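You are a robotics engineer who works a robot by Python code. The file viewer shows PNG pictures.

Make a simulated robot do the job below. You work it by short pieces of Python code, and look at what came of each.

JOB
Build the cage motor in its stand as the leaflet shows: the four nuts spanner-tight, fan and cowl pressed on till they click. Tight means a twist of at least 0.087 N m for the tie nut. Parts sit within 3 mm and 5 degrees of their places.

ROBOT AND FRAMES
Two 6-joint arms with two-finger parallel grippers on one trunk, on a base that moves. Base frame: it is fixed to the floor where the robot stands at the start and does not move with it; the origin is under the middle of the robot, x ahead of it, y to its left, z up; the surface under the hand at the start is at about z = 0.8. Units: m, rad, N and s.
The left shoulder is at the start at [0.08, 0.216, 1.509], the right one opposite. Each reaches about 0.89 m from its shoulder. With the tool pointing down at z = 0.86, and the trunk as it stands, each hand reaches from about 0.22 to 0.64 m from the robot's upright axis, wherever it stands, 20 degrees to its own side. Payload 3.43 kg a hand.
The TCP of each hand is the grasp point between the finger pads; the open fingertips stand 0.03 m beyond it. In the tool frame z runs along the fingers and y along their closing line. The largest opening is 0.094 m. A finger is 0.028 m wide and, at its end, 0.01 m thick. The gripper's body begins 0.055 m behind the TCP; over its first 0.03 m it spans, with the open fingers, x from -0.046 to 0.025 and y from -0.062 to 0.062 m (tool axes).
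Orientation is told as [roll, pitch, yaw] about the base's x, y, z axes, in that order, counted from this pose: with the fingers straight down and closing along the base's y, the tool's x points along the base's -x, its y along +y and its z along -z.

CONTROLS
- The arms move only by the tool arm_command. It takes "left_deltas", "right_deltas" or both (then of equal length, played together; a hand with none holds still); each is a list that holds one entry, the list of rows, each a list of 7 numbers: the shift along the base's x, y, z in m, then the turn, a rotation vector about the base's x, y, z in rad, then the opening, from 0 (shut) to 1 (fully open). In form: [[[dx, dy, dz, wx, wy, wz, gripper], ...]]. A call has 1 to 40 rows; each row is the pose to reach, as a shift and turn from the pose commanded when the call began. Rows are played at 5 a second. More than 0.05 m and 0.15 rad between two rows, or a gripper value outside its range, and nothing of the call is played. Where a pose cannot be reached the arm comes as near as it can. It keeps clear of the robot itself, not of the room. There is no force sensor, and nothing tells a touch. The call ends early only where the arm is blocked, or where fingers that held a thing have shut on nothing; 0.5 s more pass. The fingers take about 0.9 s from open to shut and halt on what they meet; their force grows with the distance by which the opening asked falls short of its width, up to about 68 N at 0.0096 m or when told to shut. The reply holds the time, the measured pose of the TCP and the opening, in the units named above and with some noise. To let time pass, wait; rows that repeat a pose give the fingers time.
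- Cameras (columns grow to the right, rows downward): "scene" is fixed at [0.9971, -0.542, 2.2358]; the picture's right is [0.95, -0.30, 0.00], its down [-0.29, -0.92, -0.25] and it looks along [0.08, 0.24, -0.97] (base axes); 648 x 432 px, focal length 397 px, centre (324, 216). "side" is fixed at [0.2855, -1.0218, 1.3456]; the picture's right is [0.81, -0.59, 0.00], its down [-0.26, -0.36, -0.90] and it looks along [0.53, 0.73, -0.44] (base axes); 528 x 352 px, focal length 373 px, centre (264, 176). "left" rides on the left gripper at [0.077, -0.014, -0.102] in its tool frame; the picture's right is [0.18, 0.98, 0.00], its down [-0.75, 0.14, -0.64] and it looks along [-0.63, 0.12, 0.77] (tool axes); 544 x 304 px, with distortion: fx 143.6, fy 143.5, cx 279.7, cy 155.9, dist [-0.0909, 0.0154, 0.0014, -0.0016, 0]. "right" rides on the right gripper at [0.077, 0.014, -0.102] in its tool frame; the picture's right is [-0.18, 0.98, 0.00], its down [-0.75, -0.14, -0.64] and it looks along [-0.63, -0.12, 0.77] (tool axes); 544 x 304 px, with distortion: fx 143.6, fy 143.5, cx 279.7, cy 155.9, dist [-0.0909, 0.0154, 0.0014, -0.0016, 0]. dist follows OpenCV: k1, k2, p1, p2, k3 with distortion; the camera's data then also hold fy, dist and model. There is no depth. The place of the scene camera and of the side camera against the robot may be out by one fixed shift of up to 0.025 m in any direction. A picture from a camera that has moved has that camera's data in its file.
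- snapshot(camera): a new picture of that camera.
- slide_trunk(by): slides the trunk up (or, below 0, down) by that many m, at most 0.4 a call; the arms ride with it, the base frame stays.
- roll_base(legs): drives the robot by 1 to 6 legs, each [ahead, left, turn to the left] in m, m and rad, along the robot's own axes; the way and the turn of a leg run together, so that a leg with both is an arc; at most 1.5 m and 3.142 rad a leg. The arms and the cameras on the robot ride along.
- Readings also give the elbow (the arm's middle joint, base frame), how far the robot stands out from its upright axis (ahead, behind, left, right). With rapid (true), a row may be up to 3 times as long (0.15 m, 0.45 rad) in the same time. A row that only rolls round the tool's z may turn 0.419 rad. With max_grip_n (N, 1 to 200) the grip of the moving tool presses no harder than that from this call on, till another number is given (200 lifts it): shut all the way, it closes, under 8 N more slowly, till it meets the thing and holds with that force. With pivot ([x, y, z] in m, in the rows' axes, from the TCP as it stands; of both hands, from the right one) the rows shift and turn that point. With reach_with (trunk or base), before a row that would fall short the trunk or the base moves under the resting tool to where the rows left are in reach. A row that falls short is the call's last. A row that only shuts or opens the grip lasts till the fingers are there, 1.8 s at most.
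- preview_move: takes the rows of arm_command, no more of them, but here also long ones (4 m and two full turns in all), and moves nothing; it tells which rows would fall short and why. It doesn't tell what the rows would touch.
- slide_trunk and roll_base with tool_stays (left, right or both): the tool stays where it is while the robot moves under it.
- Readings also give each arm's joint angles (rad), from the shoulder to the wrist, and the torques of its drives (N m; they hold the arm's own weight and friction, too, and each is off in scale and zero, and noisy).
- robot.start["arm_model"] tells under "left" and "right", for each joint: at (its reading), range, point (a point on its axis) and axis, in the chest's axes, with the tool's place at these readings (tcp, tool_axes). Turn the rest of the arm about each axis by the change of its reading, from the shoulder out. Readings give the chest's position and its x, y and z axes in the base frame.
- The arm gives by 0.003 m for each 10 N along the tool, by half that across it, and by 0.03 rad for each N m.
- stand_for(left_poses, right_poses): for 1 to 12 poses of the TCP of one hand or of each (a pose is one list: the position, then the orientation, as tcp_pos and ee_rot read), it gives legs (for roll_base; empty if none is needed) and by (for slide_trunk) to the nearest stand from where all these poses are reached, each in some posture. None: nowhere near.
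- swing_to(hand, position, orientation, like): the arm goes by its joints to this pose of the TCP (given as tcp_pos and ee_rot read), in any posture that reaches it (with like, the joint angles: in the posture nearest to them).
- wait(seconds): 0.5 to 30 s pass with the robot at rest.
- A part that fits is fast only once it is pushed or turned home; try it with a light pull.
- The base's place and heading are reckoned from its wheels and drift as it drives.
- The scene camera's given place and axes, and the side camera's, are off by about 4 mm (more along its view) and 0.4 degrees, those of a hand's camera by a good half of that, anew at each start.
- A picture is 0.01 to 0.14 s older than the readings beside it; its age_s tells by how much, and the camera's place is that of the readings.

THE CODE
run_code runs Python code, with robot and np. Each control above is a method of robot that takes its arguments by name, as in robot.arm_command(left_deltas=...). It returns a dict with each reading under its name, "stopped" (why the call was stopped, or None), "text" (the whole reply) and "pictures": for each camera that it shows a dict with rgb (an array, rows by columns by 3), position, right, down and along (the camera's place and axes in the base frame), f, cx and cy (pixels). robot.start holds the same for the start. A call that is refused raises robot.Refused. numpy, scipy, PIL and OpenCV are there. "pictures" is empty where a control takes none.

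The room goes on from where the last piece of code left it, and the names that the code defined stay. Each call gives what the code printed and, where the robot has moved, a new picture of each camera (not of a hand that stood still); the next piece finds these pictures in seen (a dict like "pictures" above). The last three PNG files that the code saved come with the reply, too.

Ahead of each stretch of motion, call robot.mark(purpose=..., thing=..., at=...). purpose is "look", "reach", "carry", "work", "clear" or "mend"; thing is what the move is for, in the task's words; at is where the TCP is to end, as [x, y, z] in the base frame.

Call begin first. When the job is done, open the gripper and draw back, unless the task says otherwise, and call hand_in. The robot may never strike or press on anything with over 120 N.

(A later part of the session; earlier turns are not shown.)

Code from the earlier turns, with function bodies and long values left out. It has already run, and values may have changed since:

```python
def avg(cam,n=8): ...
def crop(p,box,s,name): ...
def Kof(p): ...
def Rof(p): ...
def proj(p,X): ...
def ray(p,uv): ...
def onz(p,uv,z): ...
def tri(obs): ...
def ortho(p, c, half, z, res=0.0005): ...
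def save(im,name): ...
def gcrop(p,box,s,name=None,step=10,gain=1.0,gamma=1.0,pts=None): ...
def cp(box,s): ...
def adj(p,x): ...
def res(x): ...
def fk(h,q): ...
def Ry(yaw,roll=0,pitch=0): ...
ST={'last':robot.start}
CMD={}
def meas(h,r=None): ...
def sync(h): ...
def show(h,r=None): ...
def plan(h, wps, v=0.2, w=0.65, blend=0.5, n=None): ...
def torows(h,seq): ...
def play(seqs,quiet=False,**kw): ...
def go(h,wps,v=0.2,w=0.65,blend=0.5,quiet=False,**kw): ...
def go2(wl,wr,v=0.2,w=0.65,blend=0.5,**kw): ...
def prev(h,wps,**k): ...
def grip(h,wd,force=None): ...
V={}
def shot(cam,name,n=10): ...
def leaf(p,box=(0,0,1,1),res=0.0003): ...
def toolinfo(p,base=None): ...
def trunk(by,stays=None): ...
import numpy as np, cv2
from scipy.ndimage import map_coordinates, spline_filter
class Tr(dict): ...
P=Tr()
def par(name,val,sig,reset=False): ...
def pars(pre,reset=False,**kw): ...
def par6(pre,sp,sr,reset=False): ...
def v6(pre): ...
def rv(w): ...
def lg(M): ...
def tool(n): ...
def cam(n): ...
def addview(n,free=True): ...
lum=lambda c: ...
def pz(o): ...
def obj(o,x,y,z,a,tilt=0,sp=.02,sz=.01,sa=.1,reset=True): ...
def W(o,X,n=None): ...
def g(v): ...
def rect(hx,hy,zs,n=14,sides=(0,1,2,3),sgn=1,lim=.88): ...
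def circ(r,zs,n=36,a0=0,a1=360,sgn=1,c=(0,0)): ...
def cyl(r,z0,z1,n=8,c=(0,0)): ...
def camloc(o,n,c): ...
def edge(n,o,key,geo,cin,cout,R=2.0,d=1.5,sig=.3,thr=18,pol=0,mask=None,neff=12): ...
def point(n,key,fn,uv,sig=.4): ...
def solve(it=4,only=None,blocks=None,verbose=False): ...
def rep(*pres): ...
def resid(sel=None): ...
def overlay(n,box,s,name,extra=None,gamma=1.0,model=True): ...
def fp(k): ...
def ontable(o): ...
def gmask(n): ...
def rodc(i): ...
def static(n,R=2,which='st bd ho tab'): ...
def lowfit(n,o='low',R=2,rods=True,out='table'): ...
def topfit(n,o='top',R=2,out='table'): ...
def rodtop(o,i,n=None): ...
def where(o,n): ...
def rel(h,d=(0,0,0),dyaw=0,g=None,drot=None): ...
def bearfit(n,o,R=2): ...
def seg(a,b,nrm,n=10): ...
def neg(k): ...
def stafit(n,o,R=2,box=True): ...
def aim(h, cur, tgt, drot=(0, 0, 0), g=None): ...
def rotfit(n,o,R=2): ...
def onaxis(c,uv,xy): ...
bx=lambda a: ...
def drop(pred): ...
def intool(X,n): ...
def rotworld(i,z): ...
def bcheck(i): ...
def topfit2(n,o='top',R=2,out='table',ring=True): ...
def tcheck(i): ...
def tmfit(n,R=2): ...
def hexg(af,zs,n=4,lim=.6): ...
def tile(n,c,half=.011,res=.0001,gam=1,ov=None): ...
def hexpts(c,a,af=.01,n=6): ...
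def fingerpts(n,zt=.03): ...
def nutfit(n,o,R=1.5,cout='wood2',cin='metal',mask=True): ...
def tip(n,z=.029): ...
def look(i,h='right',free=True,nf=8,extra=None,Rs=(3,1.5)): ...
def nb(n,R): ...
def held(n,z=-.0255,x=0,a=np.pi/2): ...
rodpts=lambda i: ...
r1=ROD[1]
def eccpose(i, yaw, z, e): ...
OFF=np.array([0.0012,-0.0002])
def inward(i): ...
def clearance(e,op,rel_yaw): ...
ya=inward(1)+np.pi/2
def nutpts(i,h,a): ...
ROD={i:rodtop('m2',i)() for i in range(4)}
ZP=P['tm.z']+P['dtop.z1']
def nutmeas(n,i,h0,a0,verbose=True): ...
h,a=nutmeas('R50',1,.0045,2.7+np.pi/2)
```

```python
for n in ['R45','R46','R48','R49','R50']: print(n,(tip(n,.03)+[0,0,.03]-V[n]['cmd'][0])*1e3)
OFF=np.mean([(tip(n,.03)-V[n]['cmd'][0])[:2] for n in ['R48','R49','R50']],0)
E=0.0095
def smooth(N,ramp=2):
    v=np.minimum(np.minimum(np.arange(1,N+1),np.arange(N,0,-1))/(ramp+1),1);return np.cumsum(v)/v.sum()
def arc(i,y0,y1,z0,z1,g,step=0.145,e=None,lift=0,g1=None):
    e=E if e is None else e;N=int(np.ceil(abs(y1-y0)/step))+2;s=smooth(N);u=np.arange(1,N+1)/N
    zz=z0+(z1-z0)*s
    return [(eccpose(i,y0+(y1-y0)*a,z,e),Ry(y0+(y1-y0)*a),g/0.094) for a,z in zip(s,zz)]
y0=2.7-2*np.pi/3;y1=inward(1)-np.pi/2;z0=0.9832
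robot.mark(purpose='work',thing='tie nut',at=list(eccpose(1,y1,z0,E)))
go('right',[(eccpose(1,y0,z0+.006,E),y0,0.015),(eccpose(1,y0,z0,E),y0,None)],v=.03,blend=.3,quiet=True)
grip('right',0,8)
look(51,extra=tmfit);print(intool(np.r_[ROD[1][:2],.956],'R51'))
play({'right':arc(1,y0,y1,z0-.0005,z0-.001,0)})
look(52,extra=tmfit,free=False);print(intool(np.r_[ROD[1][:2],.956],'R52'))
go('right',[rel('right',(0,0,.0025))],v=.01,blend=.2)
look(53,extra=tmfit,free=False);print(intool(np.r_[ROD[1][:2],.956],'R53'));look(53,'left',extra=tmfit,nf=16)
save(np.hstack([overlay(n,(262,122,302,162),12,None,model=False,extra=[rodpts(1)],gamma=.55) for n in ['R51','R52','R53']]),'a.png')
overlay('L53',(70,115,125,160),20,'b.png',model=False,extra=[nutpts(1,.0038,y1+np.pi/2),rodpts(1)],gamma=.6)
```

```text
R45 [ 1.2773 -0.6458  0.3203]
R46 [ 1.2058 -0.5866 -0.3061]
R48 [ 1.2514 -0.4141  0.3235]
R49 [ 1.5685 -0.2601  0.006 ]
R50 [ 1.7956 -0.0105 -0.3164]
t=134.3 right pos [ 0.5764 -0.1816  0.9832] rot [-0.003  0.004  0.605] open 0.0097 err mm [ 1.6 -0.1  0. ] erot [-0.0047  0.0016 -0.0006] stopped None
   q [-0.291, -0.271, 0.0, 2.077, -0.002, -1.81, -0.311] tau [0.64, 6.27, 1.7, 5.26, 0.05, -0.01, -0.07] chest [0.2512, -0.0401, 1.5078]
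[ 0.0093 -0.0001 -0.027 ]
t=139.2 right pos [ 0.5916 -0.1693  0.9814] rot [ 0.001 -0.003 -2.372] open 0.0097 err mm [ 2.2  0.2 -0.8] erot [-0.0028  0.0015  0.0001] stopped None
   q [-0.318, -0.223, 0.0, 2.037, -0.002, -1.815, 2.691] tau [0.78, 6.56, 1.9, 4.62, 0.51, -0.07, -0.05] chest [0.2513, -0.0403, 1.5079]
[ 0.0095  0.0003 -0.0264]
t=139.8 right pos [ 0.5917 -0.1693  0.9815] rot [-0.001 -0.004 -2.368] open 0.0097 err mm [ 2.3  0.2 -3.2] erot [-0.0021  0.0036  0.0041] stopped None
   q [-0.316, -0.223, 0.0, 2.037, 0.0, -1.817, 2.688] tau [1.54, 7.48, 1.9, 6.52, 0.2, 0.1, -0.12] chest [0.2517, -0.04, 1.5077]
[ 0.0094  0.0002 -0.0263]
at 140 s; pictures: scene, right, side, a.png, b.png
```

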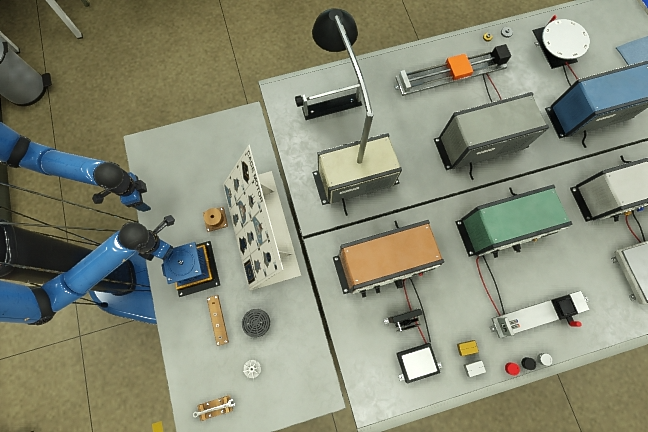

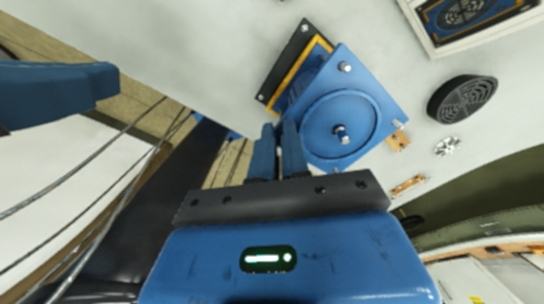

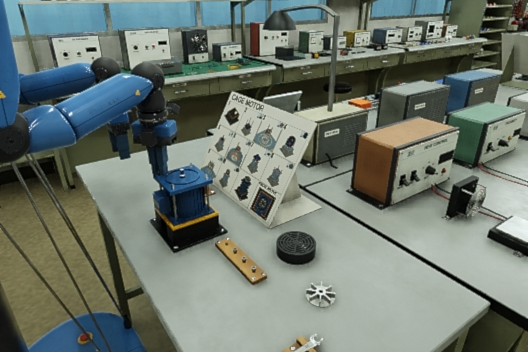

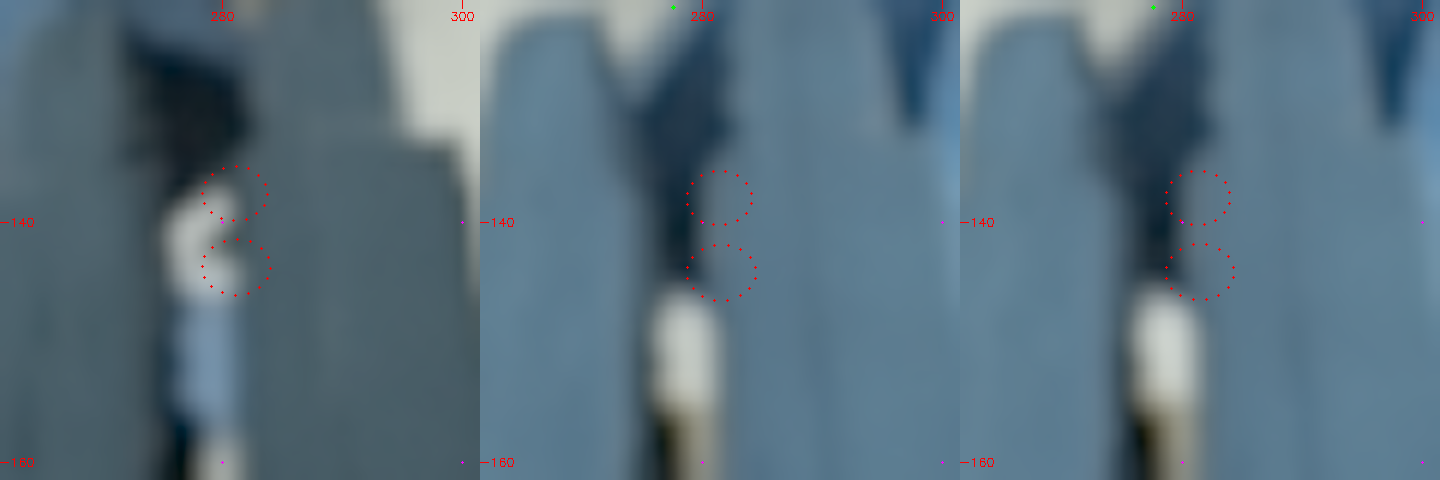

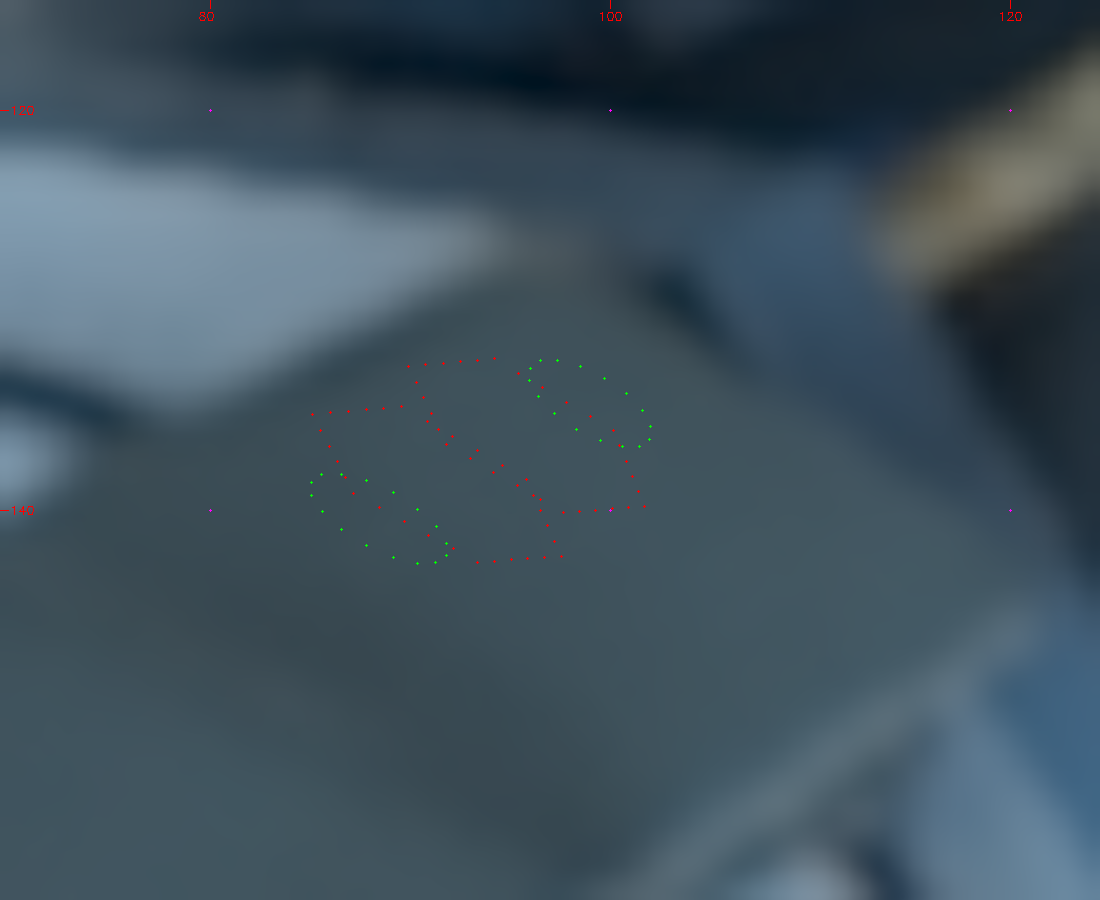

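```python
GO=0.0145
def release(): return play({'right':[(CMD['right'][0],CMD['right'][1],GO/0.094)]},quiet=True)
def back(i,y1,y0,zu,zend=None,e=None):
    e=E if e is None else e;z=CMD['right'][0][2]
    seq=[(eccpose(i,y1,z+(zu-z)*a,e),Ry(y1),GO/0.094) for a in (.5,1)]+arc(i,y1,y0,zu,zu,GO,step=0.33,e=e)
    if zend is not None: seq+=[(eccpose(i,y0,zu+(zend-zu)*a,e),Ry(y0),GO/0.094) for a in (.2,.7,1)]
    return play({'right':seq},quiet=True,rapid=True)
TURN={1:y0-y1}
y0=inward(1)+np.pi/2
r=release();print(r['right_opening'])
back(1,y1,y0,0.992);show('right')
look(54,extra=tmfit,nf=20)
h,a=nutmeas('R54',1,.0038,y1+np.pi/2)
save(np.hstack([tile(n,np.r_[ROD[1][:2],ZP+h+.005],.012,.00005,.6,hexpts(np.r_[ROD[1][:2],0],a)) for n in ['R50','R54']]),'a.png')
```

```text
0.0147
t=144.0 right pos [ 0.5771 -0.1825  0.9917] rot [0.002 0.    0.768] open 0.0147 err mm [ 1.4  0.2 -0.3] erot [ 0.0014  0.0014 -0.0015] stopped None
   q [-0.283, -0.269, 0.0, 2.103, 0.002, -1.834, -0.482] tau [0.22, 5.75, 1.84, 4.67, 0.07, 0.02, -0.06] chest [0.2511, -0.0401, 1.5079]
qR54_1 x=584.2(0.1) y=-176.4(0.1) z=957.7(0.3) a=-786.3(59.9)
R54 qR54_1/hex:29:0.9
gap mm 3.449314857357333 flat angle deg 14.948178753323845 expected 14.090003969838797
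at 144 s; pictures: scene, right, side, a.png
```

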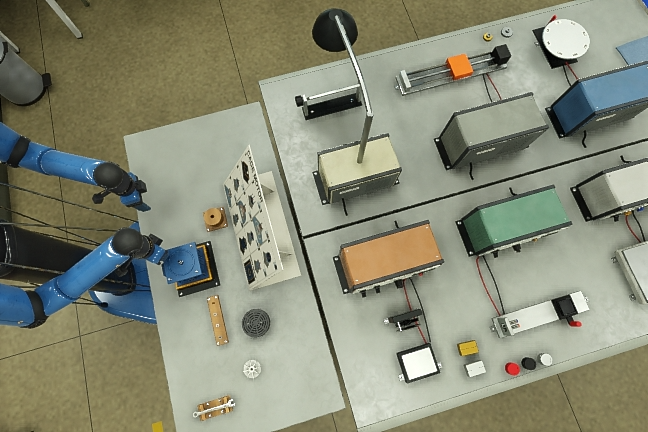

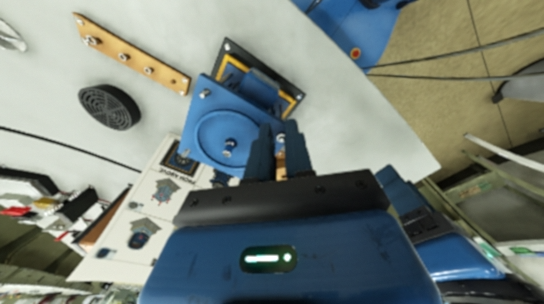

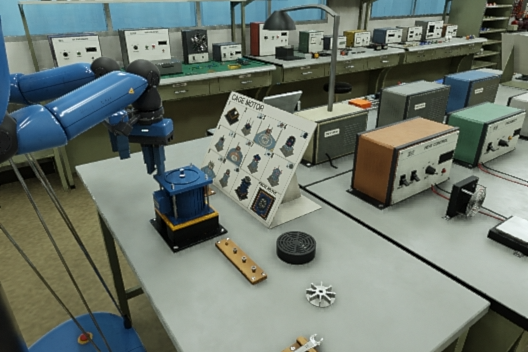

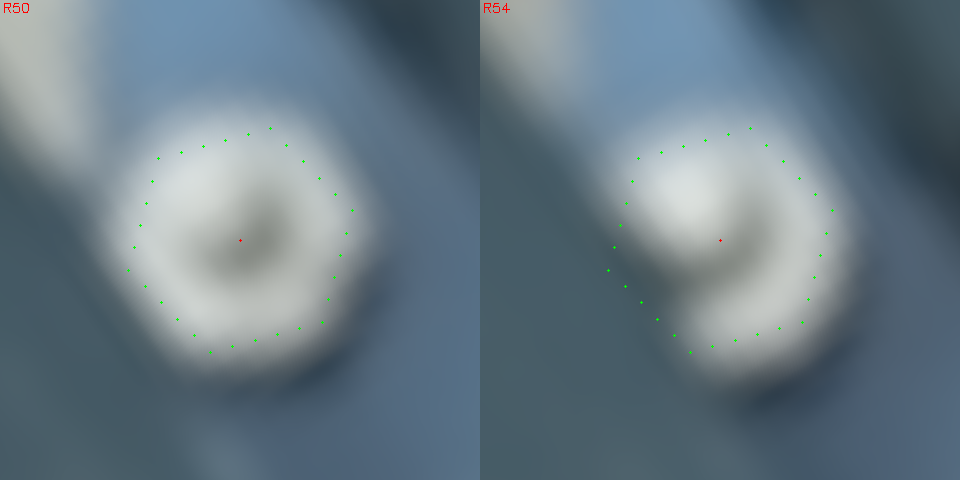

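```python
CNT=[55]
def nxt(): CNT[0]+=1;return CNT[0]
PITCH=0.0012
def stroke(i,y0,y1,h,force=6,e=None,ret=True,step=.145,ynext=None):
    e=E if e is None else e
    dz=PITCH*(y0-y1)/2/np.pi;za=ZP+max(h,.001+dz)+.030
    z=CMD['right'][0][2]
    play({'right':[(eccpose(i,y0,z+(za-z)*a,e),Ry(y0),GO/0.094) for a in (.3,.75,1)]+[(eccpose(i,y0,za,e),Ry(y0),0.)]},quiet=True,max_grip_n=force)
    o0=ST['last']['right_opening']
    r=play({'right':arc(i,y0,y1,za,za-dz,0,e=e,step=step)},quiet=True,**(dict(rapid=True) if step>.15 else {}))
    p,R=meas('right');TURN[i]=TURN.get(i,0)+y0-y1
    print(f"t={r['t']} rod {i} turns {TURN[i]/2/np.pi:.2f} open {o0} -> {r['right_opening']} err",np.round((p-CMD['right'][0])*1e3,1),'eyaw',round((R*CMD['right'][1].inv()).as_rotvec()[2],4),'tau',r['right_joint torques'],r['stopped'])
    o1=r['right_opening']
    release()
    if ret: back(i,y1,y0 if ynext is None else ynext,0.990,e=e)
    return o0,o1
names=['R54']
for k in range(2):
    o0,o1=stroke(1,y0,y1,h)
    n=look(nxt(),extra=tmfit,nf=16);names.append(n)
    h,a=nutmeas(n,1,h-.0006,y1+np.pi/2)
    if abs(o1-o0)>.0004 or h<.0012: break
save(np.hstack([tile(n,np.r_[ROD[1][:2],ZP+h+.005],.012,.00005,.6,hexpts(np.r_[ROD[1][:2],0],a)) for n in names]),'a.png')
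```

```text
t=150.9 rod 1 turns 0.97 open 0.0095 -> 0.0094 err [ 1.5 -0.6  0.3] eyaw 0.0031 tau [-0.18, 5.56, 1.91, 4.99, 0.58, -0.05, -0.03] None
qR56_1 x=584.2(0.1) y=-176.5(0.1) z=957.2(0.3) a=-805.3(60.3)
R56 qR56_1/hex:28:0.6
gap mm 2.9633934802753004 flat angle deg 13.857132644484494 expected 14.090003969838797
t=162.5 rod 1 turns 1.47 open 0.0093 -> 0.0093 err [ 1.4  0.5 -0.3] eyaw 0.0001 tau [1.37, 7.53, 1.9, 5.32, 0.14, -0.09, -0.06] None
qR57_1 x=584.2(0.1) y=-176.5(0.1) z=956.8(0.3) a=-814.8(60.1)
R57 qR57_1/hex:27:0.6
gap mm 2.5434460240721934 flat angle deg 13.316482327679402 expected 14.090003969838797
at 167 s; pictures: scene, side, a.png
```

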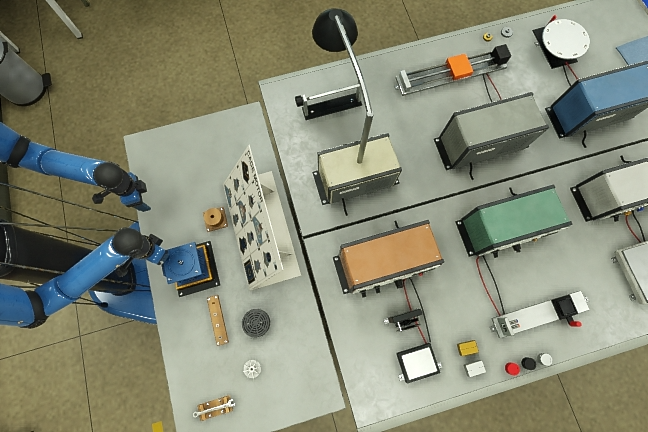

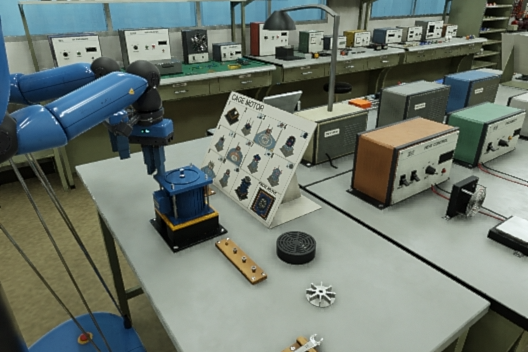

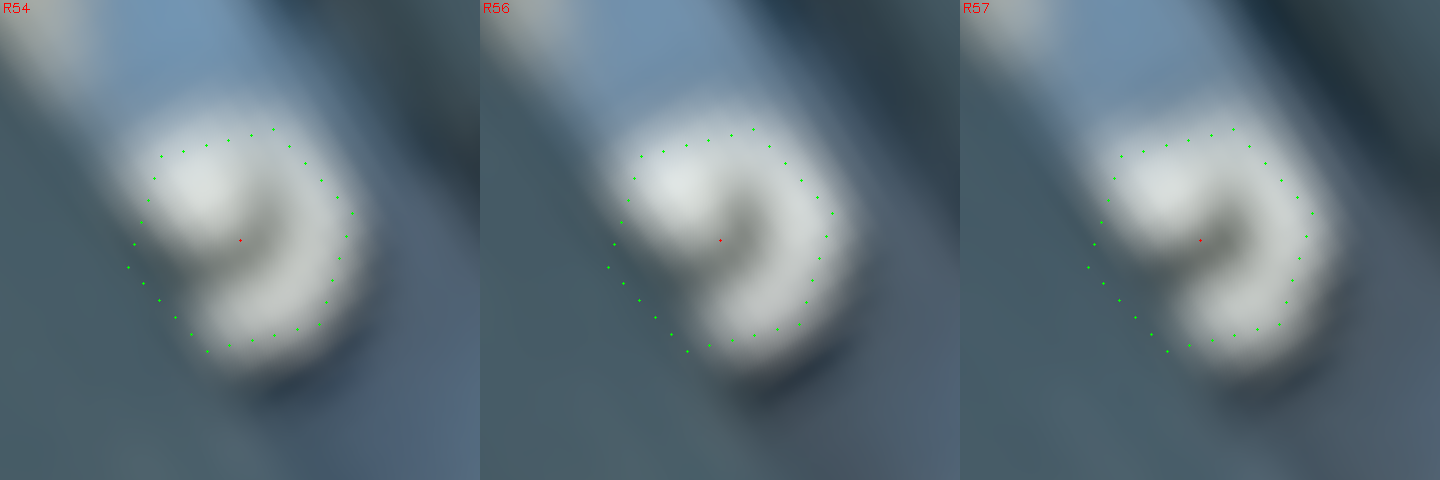

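```python
PITCH=0.001
names=[]
for k in range(4):
    o0,o1=stroke(1,y0,y1,h,force=5)
    n=look(nxt(),extra=tmfit,nf=16);names.append(n)
    h,a=nutmeas(n,1,h-.0005,y1+np.pi/2)
    if abs(o1-o0)>.0004 or h<.0006: break
save(np.hstack([tile(n,np.r_[ROD[1][:2],ZP+h+.005],.012,.00007,.6,hexpts(np.r_[ROD[1][:2],0],a)) for n in names]),'a.png')
ln=look(nxt(),'left',extra=tmfit,nf=16);overlay(ln,(70,115,125,160),20,'b.png',model=False,extra=[nutpts(1,h,a),rodpts(1)],gamma=.6)
overlay('R12',(30,35,200,185),8,'c.png',model=False)
```

```text
t=174.0 rod 1 turns 1.97 open 0.0089 -> 0.0088 err [ 1.6 -0.3  0.3] eyaw 0.0001 tau [-0.13, 5.47, 1.91, 5.35, 0.54, -0.35, -0.05] None
qR58_1 x=584.2(0.1) y=-176.4(0.1) z=956.2(0.3) a=-857.6(60.1)
R58 qR58_1/hex:26:0.5
gap mm 1.955463936227031 flat angle deg 10.860727219970144 expected 14.090003969838797
t=185.6 rod 1 turns 2.47 open 0.0095 -> 0.0097 err [ 1.8  0.5 -0.3] eyaw -0.0039 tau [-0.31, 5.82, 1.74, 5.76, 0.45, -0.14, -0.03] None
qR59_1 x=584.2(0.1) y=-176.4(0.1) z=956.5(0.3) a=-825.8(62.2)
R59 qR59_1/hex:27:1.1
gap mm 2.3228005360994564 flat angle deg 12.685877952043079 expected 14.090003969838797
t=197.3 rod 1 turns 2.97 open 0.0092 -> 0.0092 err [ 3.2  0.3 -0.1] eyaw -0.0009 tau [0.28, 4.57, 1.95, 4.38, 0.28, -0.76, -0.04] None
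qR60_1 x=584.2(0.1) y=-176.4(0.1) z=955.7(0.3) a=-856.2(62.3)
R60 qR60_1/hex:26:1.0
gap mm 1.4556152827347457 flat angle deg 10.942105418919368 expected 14.090003969838797
t=208.7 rod 1 turns 3.47 open 0.0091 -> 0.0091 err [ 2.5  0.6 -0.2] eyaw -0.0009 tau [0.25, 3.77, 2.07, 4.23, 0.02, -0.69, -0.04] None
code15:23: RuntimeWarning: invalid value encountered in cast
  return lambda u: im[np.clip(u[:,1].round().astype(int),0,303),np.clip(u[:,0].round().astype(int),0,543)]==0
qR61_1 x=584.2(0.1) y=-176.5(0.1) z=955.4(0.3) a=-832.3(65.0)
R61 qR61_1/hex:26:1.7
gap mm 1.153473579213471 flat angle deg 12.314154157094691 expected 14.090003969838797
at 214 s; pictures: scene, side, a.png, b.png, c.png
```

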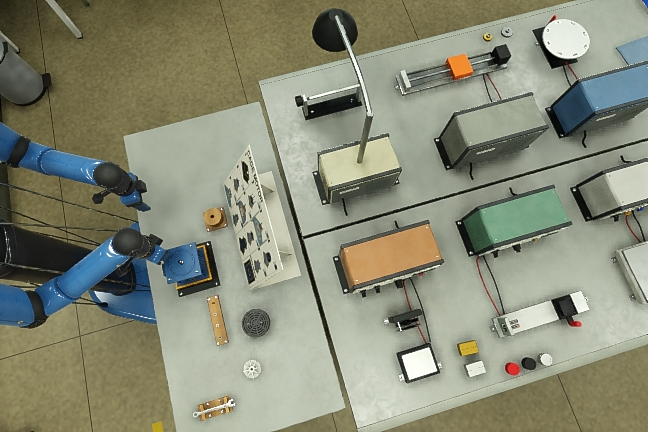

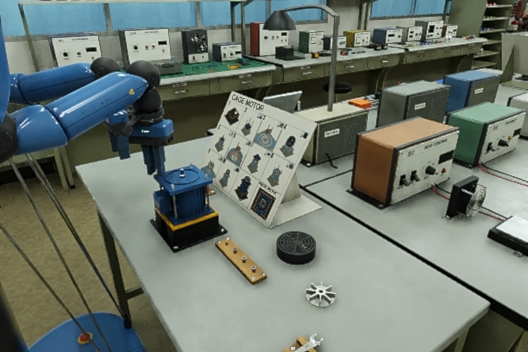

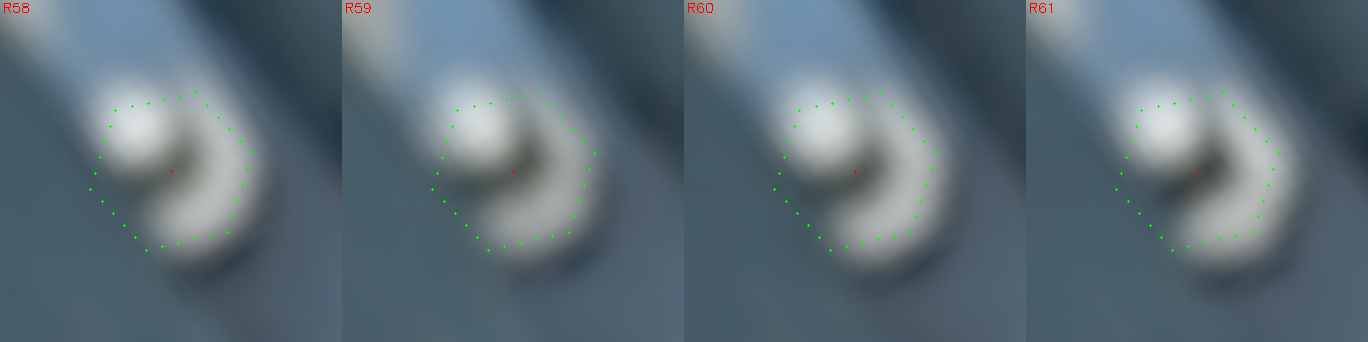

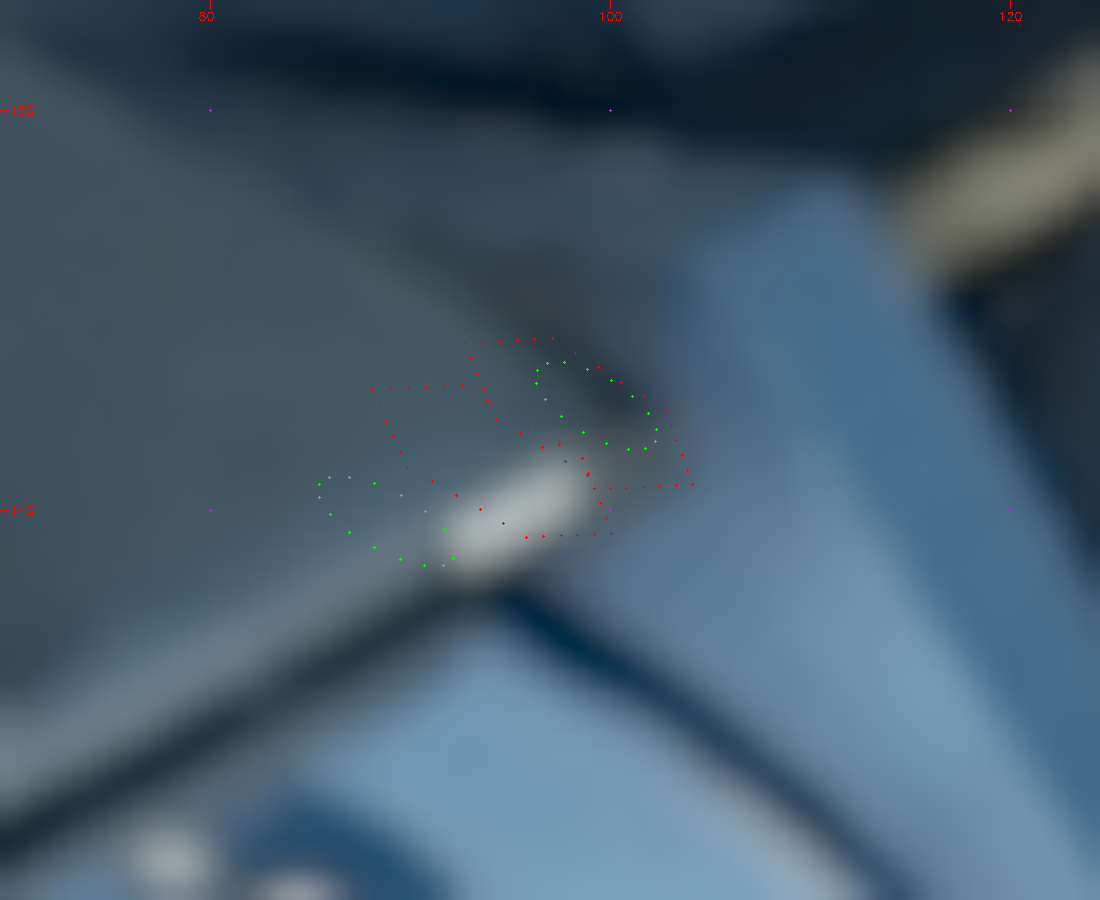

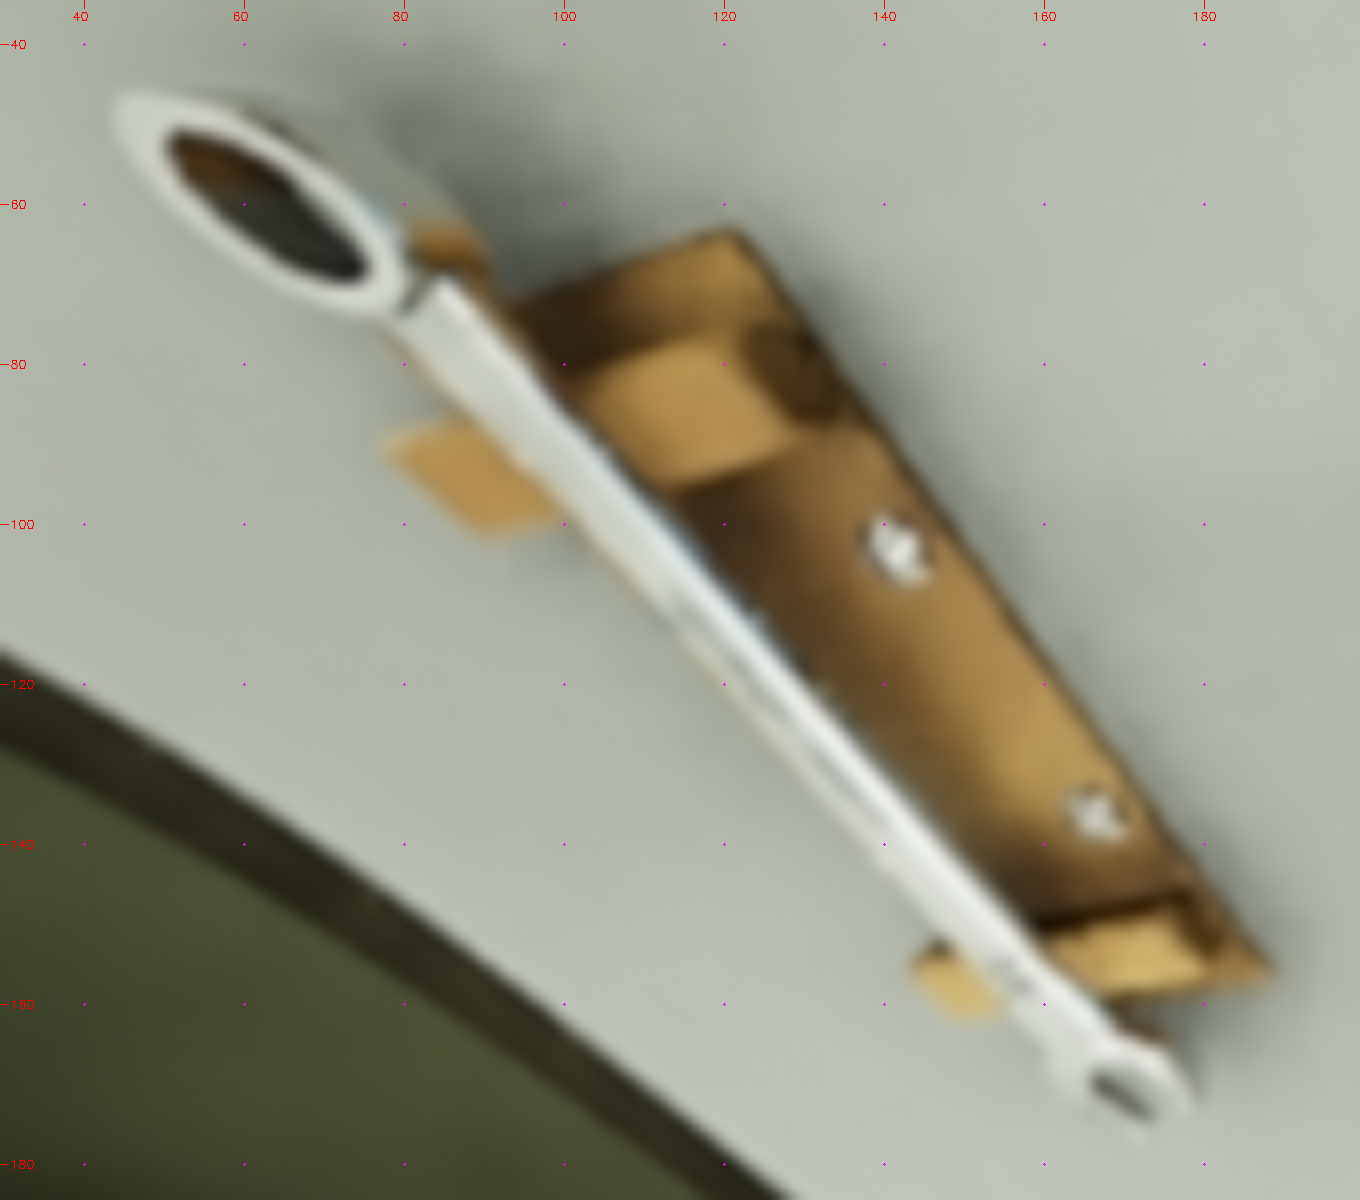

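```python
import warnings;warnings.filterwarnings('ignore')
def blob(n,X,r=2.5):
    c=cam(n);u=proj(c,X);L=lum(V[n]['rgb'])+0.8*(V[n]['rgb'][...,0]-V[n]['rgb'][...,2])
    if not(8<u[0]<536 and 8<u[1]<296): return None
    for _ in range(4):
        a=np.arange(-r,r+.01,.25);U,Vv=np.meshgrid(u[0]+a,u[1]+a);I=map_coordinates(L,[Vv,U],order=3);m=np.hypot(U-u[0],Vv-u[1])<=r
        w=np.clip(I-(.6*I[m].max()+.4*I[m].min()),0,None)*m;u=np.array([(w*U).sum(),(w*Vv).sum()])/w.sum()
    return u
for n in ['R45','R50','R54','R57','R59','R61']:
    print(n,[np.round((onz(cam(n),blob(n,ROD[i]),ROD[i][2])-ROD[i])[:2]*1e3,1) for i in (1,2)])
def snug(i,y0,y1,h,e=None,force=4,d=np.pi/4,first=None):
    e=E if e is None else e;za=ZP+.0013+.030;z=CMD['right'][0][2]
    play({'right':[(eccpose(i,y0,z+(za-z)*a,e),Ry(y0),GO/0.094) for a in (.3,.75,1)]+[(eccpose(i,y0,za,e),Ry(y0),0.)]},quiet=True,max_grip_n=force)
    o0=ST['last']['right_opening'];y=y0
    while y>y1+1e-6:
        yn=max(y-(first if (first and y==y0) else d),y1);zn=za-PITCH*(y-yn)/2/np.pi
        r=play({'right':arc(i,y,yn,za,zn,0,e=e)},quiet=True);TURN[i]+=y-yn;y=yn;za=zn;p,R=meas('right')
        print(f"turns {TURN[i]/2/np.pi:.3f} yaw {np.degrees(y):.1f} open {o0} -> {r['right_opening']} err",np.round((p-CMD['right'][0])*1e3,1),'tau',r['right_joint torques'])
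        if r['right_opening']>max(o0,.0094)+.0004: return y,True
    return y,False
ye,sn=snug(1,y0,y1,h)
n=look(nxt(),extra=tmfit,nf=16,free=False);overlay(n,(255,115,305,165),18,'a.png',model=False,gamma=.55)
```

```text
R45 [array([ 5. , -2.8]), array([1.1, 0.3])]
R50 [array([0.5, 1. ]), array([ 0.1, -0.2])]
R54 [array([0.3, 0.1]), array([-0.2, -0.1])]
R57 [array([ 0.3, -0.5]), array([-0., -0.])]
R59 [array([0.1, 0.1]), array([-0.2,  0.1])]
R61 [array([ 0.1, -0.1]), array([ 0.1, -0.4])]
turns 3.599 yaw -0.9 open 0.0093 -> 0.01 err [ 2.8 -0.7 -0.9] tau [-0.18, 4.0, 1.92, 4.77, 0.67, -0.15, -0.05]
at 217 s; pictures: scene, right, side, a.png
```

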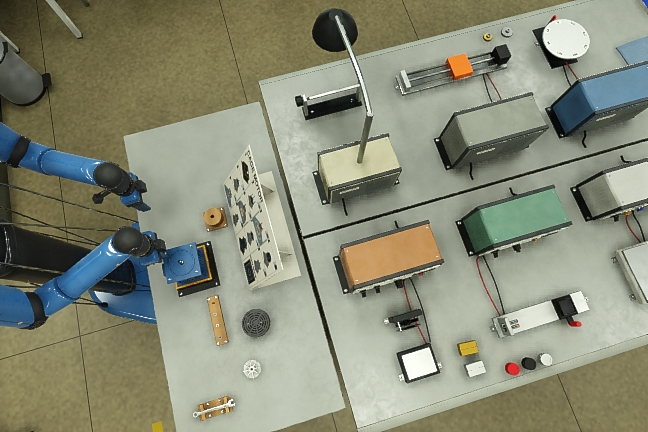

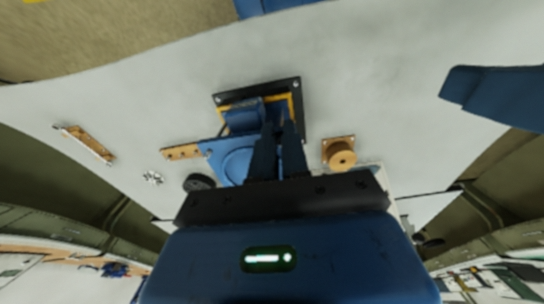

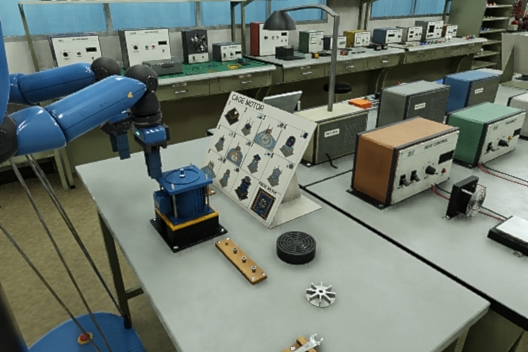

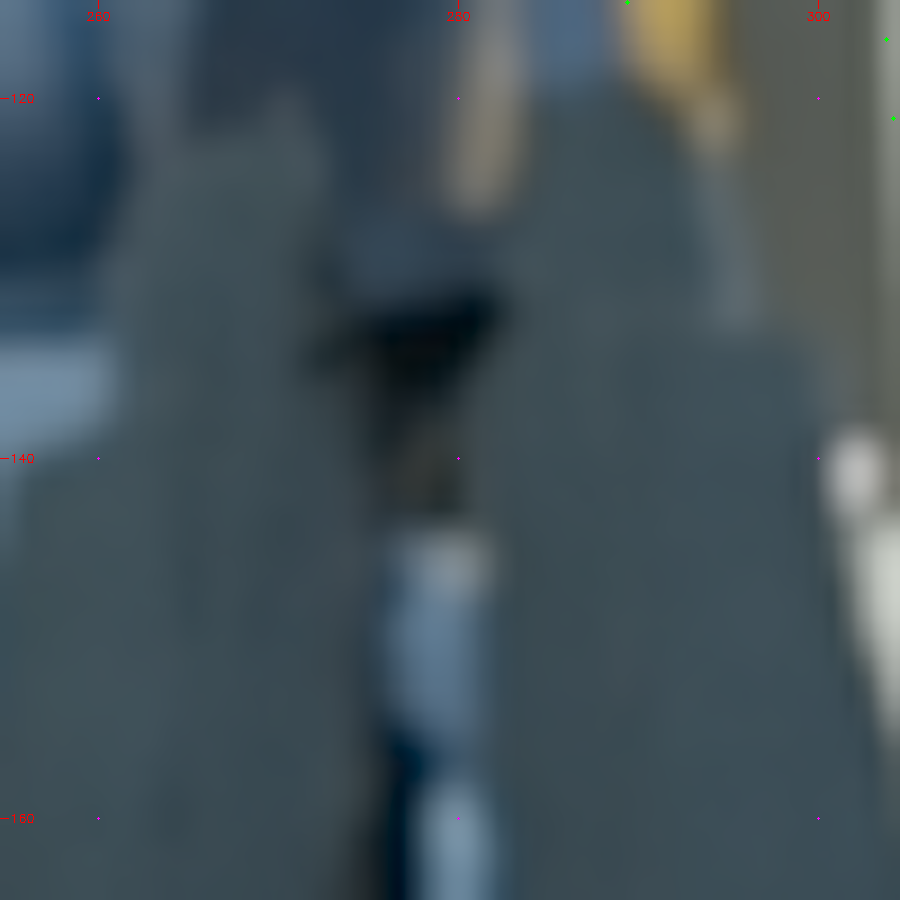

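```python
print(intool(np.r_[ROD[1][:2],.952],n),(tip(n,.03)+[0,0,.03]-V[n]['cmd'][0])*1e3)
for m in ['R54','R56','R57','R58','R59','R60','R61']: print(m,(tip(m,.03)+[0,0,.03]-V[m]['cmd'][0])*1e3)
OFF=np.mean([(tip(m,.03)-V[m]['cmd'][0])[:2] for m in ['R54','R56','R57','R58','R59','R60','R61']],0);print(OFF)
def turnby(i,y,d,e=None):
    z=CMD['right'][0][2]
    r=play({'right':arc(i,y,y-d,z,z-PITCH*d/2/np.pi,0,e=e)},quiet=True);TURN[i]+=d;p,R=meas('right')
    print(f"turns {TURN[i]/2/np.pi:.3f} yaw {np.degrees(y-d):.1f} open {r['right_opening']} err",np.round((p-CMD['right'][0])*1e3,1),'tau',r['right_joint torques']);return y-d
ye=turnby(1,ye,np.radians(25));ye=turnby(1,ye,np.radians(25))
```

```text
[ 0.0093  0.0002 -0.0282] [ 1.7114 -0.4963 -0.2277]
R54 [ 1.1348 -0.2873 -0.3369]
R56 [ 1.6314 -0.3875  0.2514]
R57 [ 1.0256 -0.6104  0.1238]
R58 [ 0.979  -0.3575  0.0479]
R59 [ 0.531  -0.1174  0.0194]
R60 [ 0.7042 -0.2855 -0.4413]
R61 [ 1.3057  0.0122 -0.698 ]
[ 0.001  -0.0003]
turns 3.668 yaw -25.9 open 0.01 err [ 0.9 -0.   0.6] tau [0.31, 6.21, 1.73, 4.47, 0.56, 0.15, -0.06]
turns 3.738 yaw -50.9 open 0.01 err [ 1.3 -0.1  0.4] tau [-0.25, 7.0, 1.97, 4.73, 0.69, 0.24, -0.09]
at 220 s; pictures: scene, right, side
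```

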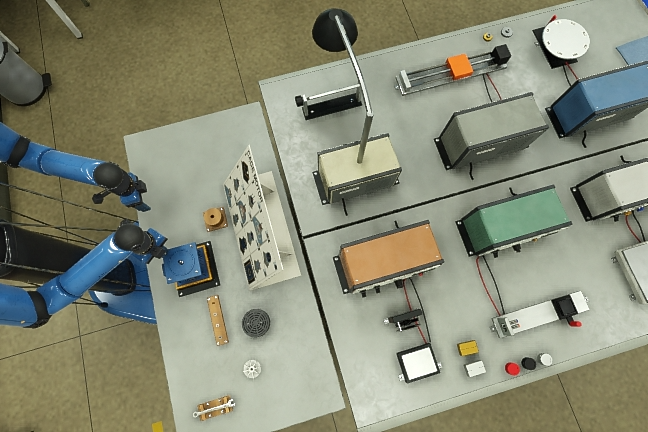

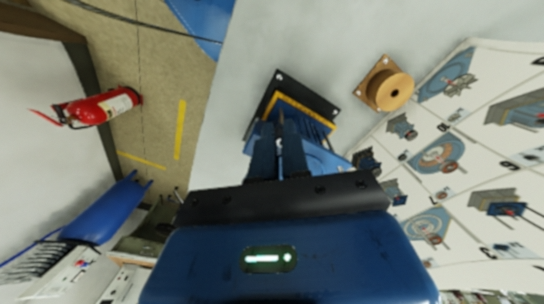

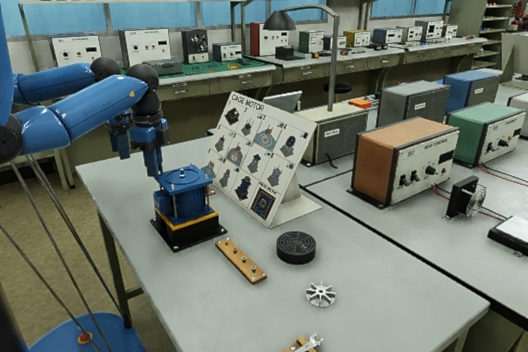

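```python
for k in range(3):
    ye=turnby(1,ye,np.radians(85/3))
    if ST['last']['right_opening']>0.0104: break
```

```text
turns 3.817 yaw -79.2 open 0.01 err [ 1.4  0.2 -1.1] tau [1.44, 5.54, 1.96, 4.95, -0.01, 0.21, -0.11]
turns 3.895 yaw -107.6 open 0.01 err [ 1.6  0.1 -0.1] tau [1.27, 6.3, 1.63, 4.23, 0.24, 0.06, -0.06]
turns 3.974 yaw -135.9 open 0.01 err [ 1.9 -0.2  0.2] tau [1.02, 5.26, 1.81, 4.52, 0.7, 0.31, -0.02]
at 225 s; pictures: scene, right, side
```

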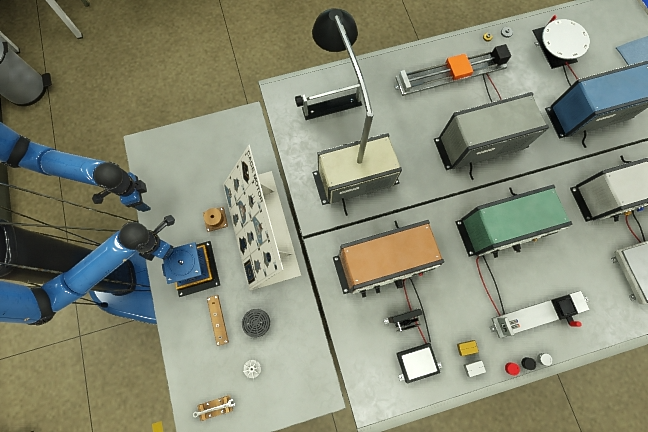

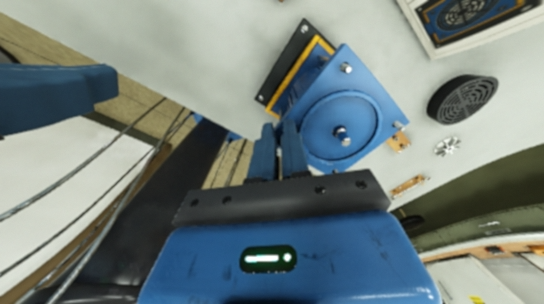

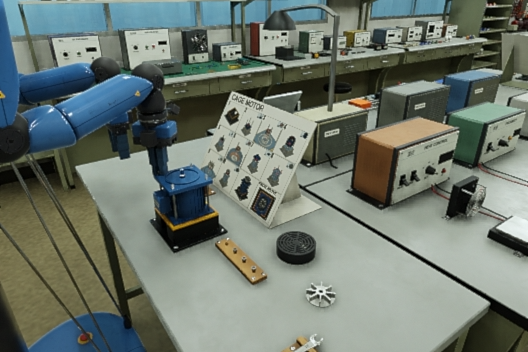

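```python
FLAT={1:ye+np.pi/2}
def nbk(k):
    def f(n,R):
        for j in range(k+1,5): nutfit(n,f'n{j}',min(R,2))
    return f
def tonut(k,yaw):
    c=W(f'n{k}',[0,0,0]);p=CMD['right'][0];ycur=CMD['right'][1].as_euler('xyz')[2]
    robot.mark(purpose='clear',thing='tie nut',at=[p[0],p[1],1.012]);release()
    robot.mark(purpose='reach',thing='tie nut',at=[c[0],c[1],0.85])
    f=lambda a:ycur+a*(yaw-ycur)
    go('right',[([p[0],p[1],0.995],None,None),([p[0]+.003,p[1]-.005,1.014],f(.08),0.022),([0.655,-0.345,1.008],f(.55),None),([c[0],c[1],0.90],f(.95),None),([c[0]-.001,c[1],0.861],yaw,None)],v=0.2,w=0.7,blend=0.4)
    n=look(nxt(),extra=nbk(k),nf=12);print('nut in hand',intool(c,n));return n
n=tonut(2,-0.017)
overlay(n,(255,105,305,150),16,'a.png',model=False,extra=[np.vstack([hexpts(W('n2',[0,0,dz]),P['n2.a']) for dz in (0,-.005)])],gamma=.55)
ln=look(nxt(),'left',extra=tmfit,nf=20);overlay(ln,(75,118,120,152),26,'b.png',model=False,extra=[nutpts(1,0.,FLAT[1]),rodpts(1)],gamma=.8)
```

```text
t=230.0 right pos [ 0.664  -0.4008  0.8609] rot [-0.002  0.003 -0.017] open 0.0214 err mm [ 1.2  0.6 -0.1] erot [-0.0019  0.003   0.    ] stopped None
   q [0.414, 0.049, 0.0, 1.374, -0.003, -1.424, -0.393] tau [0.94, 12.2, 1.8, 4.65, 0.08, 0.07, 0.0] chest [0.2519, -0.0397, 1.5088]
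nut in hand [-0.0001 -0.0008 -0.0365]
at 230 s; pictures: scene, right, side, a.png, b.png
```

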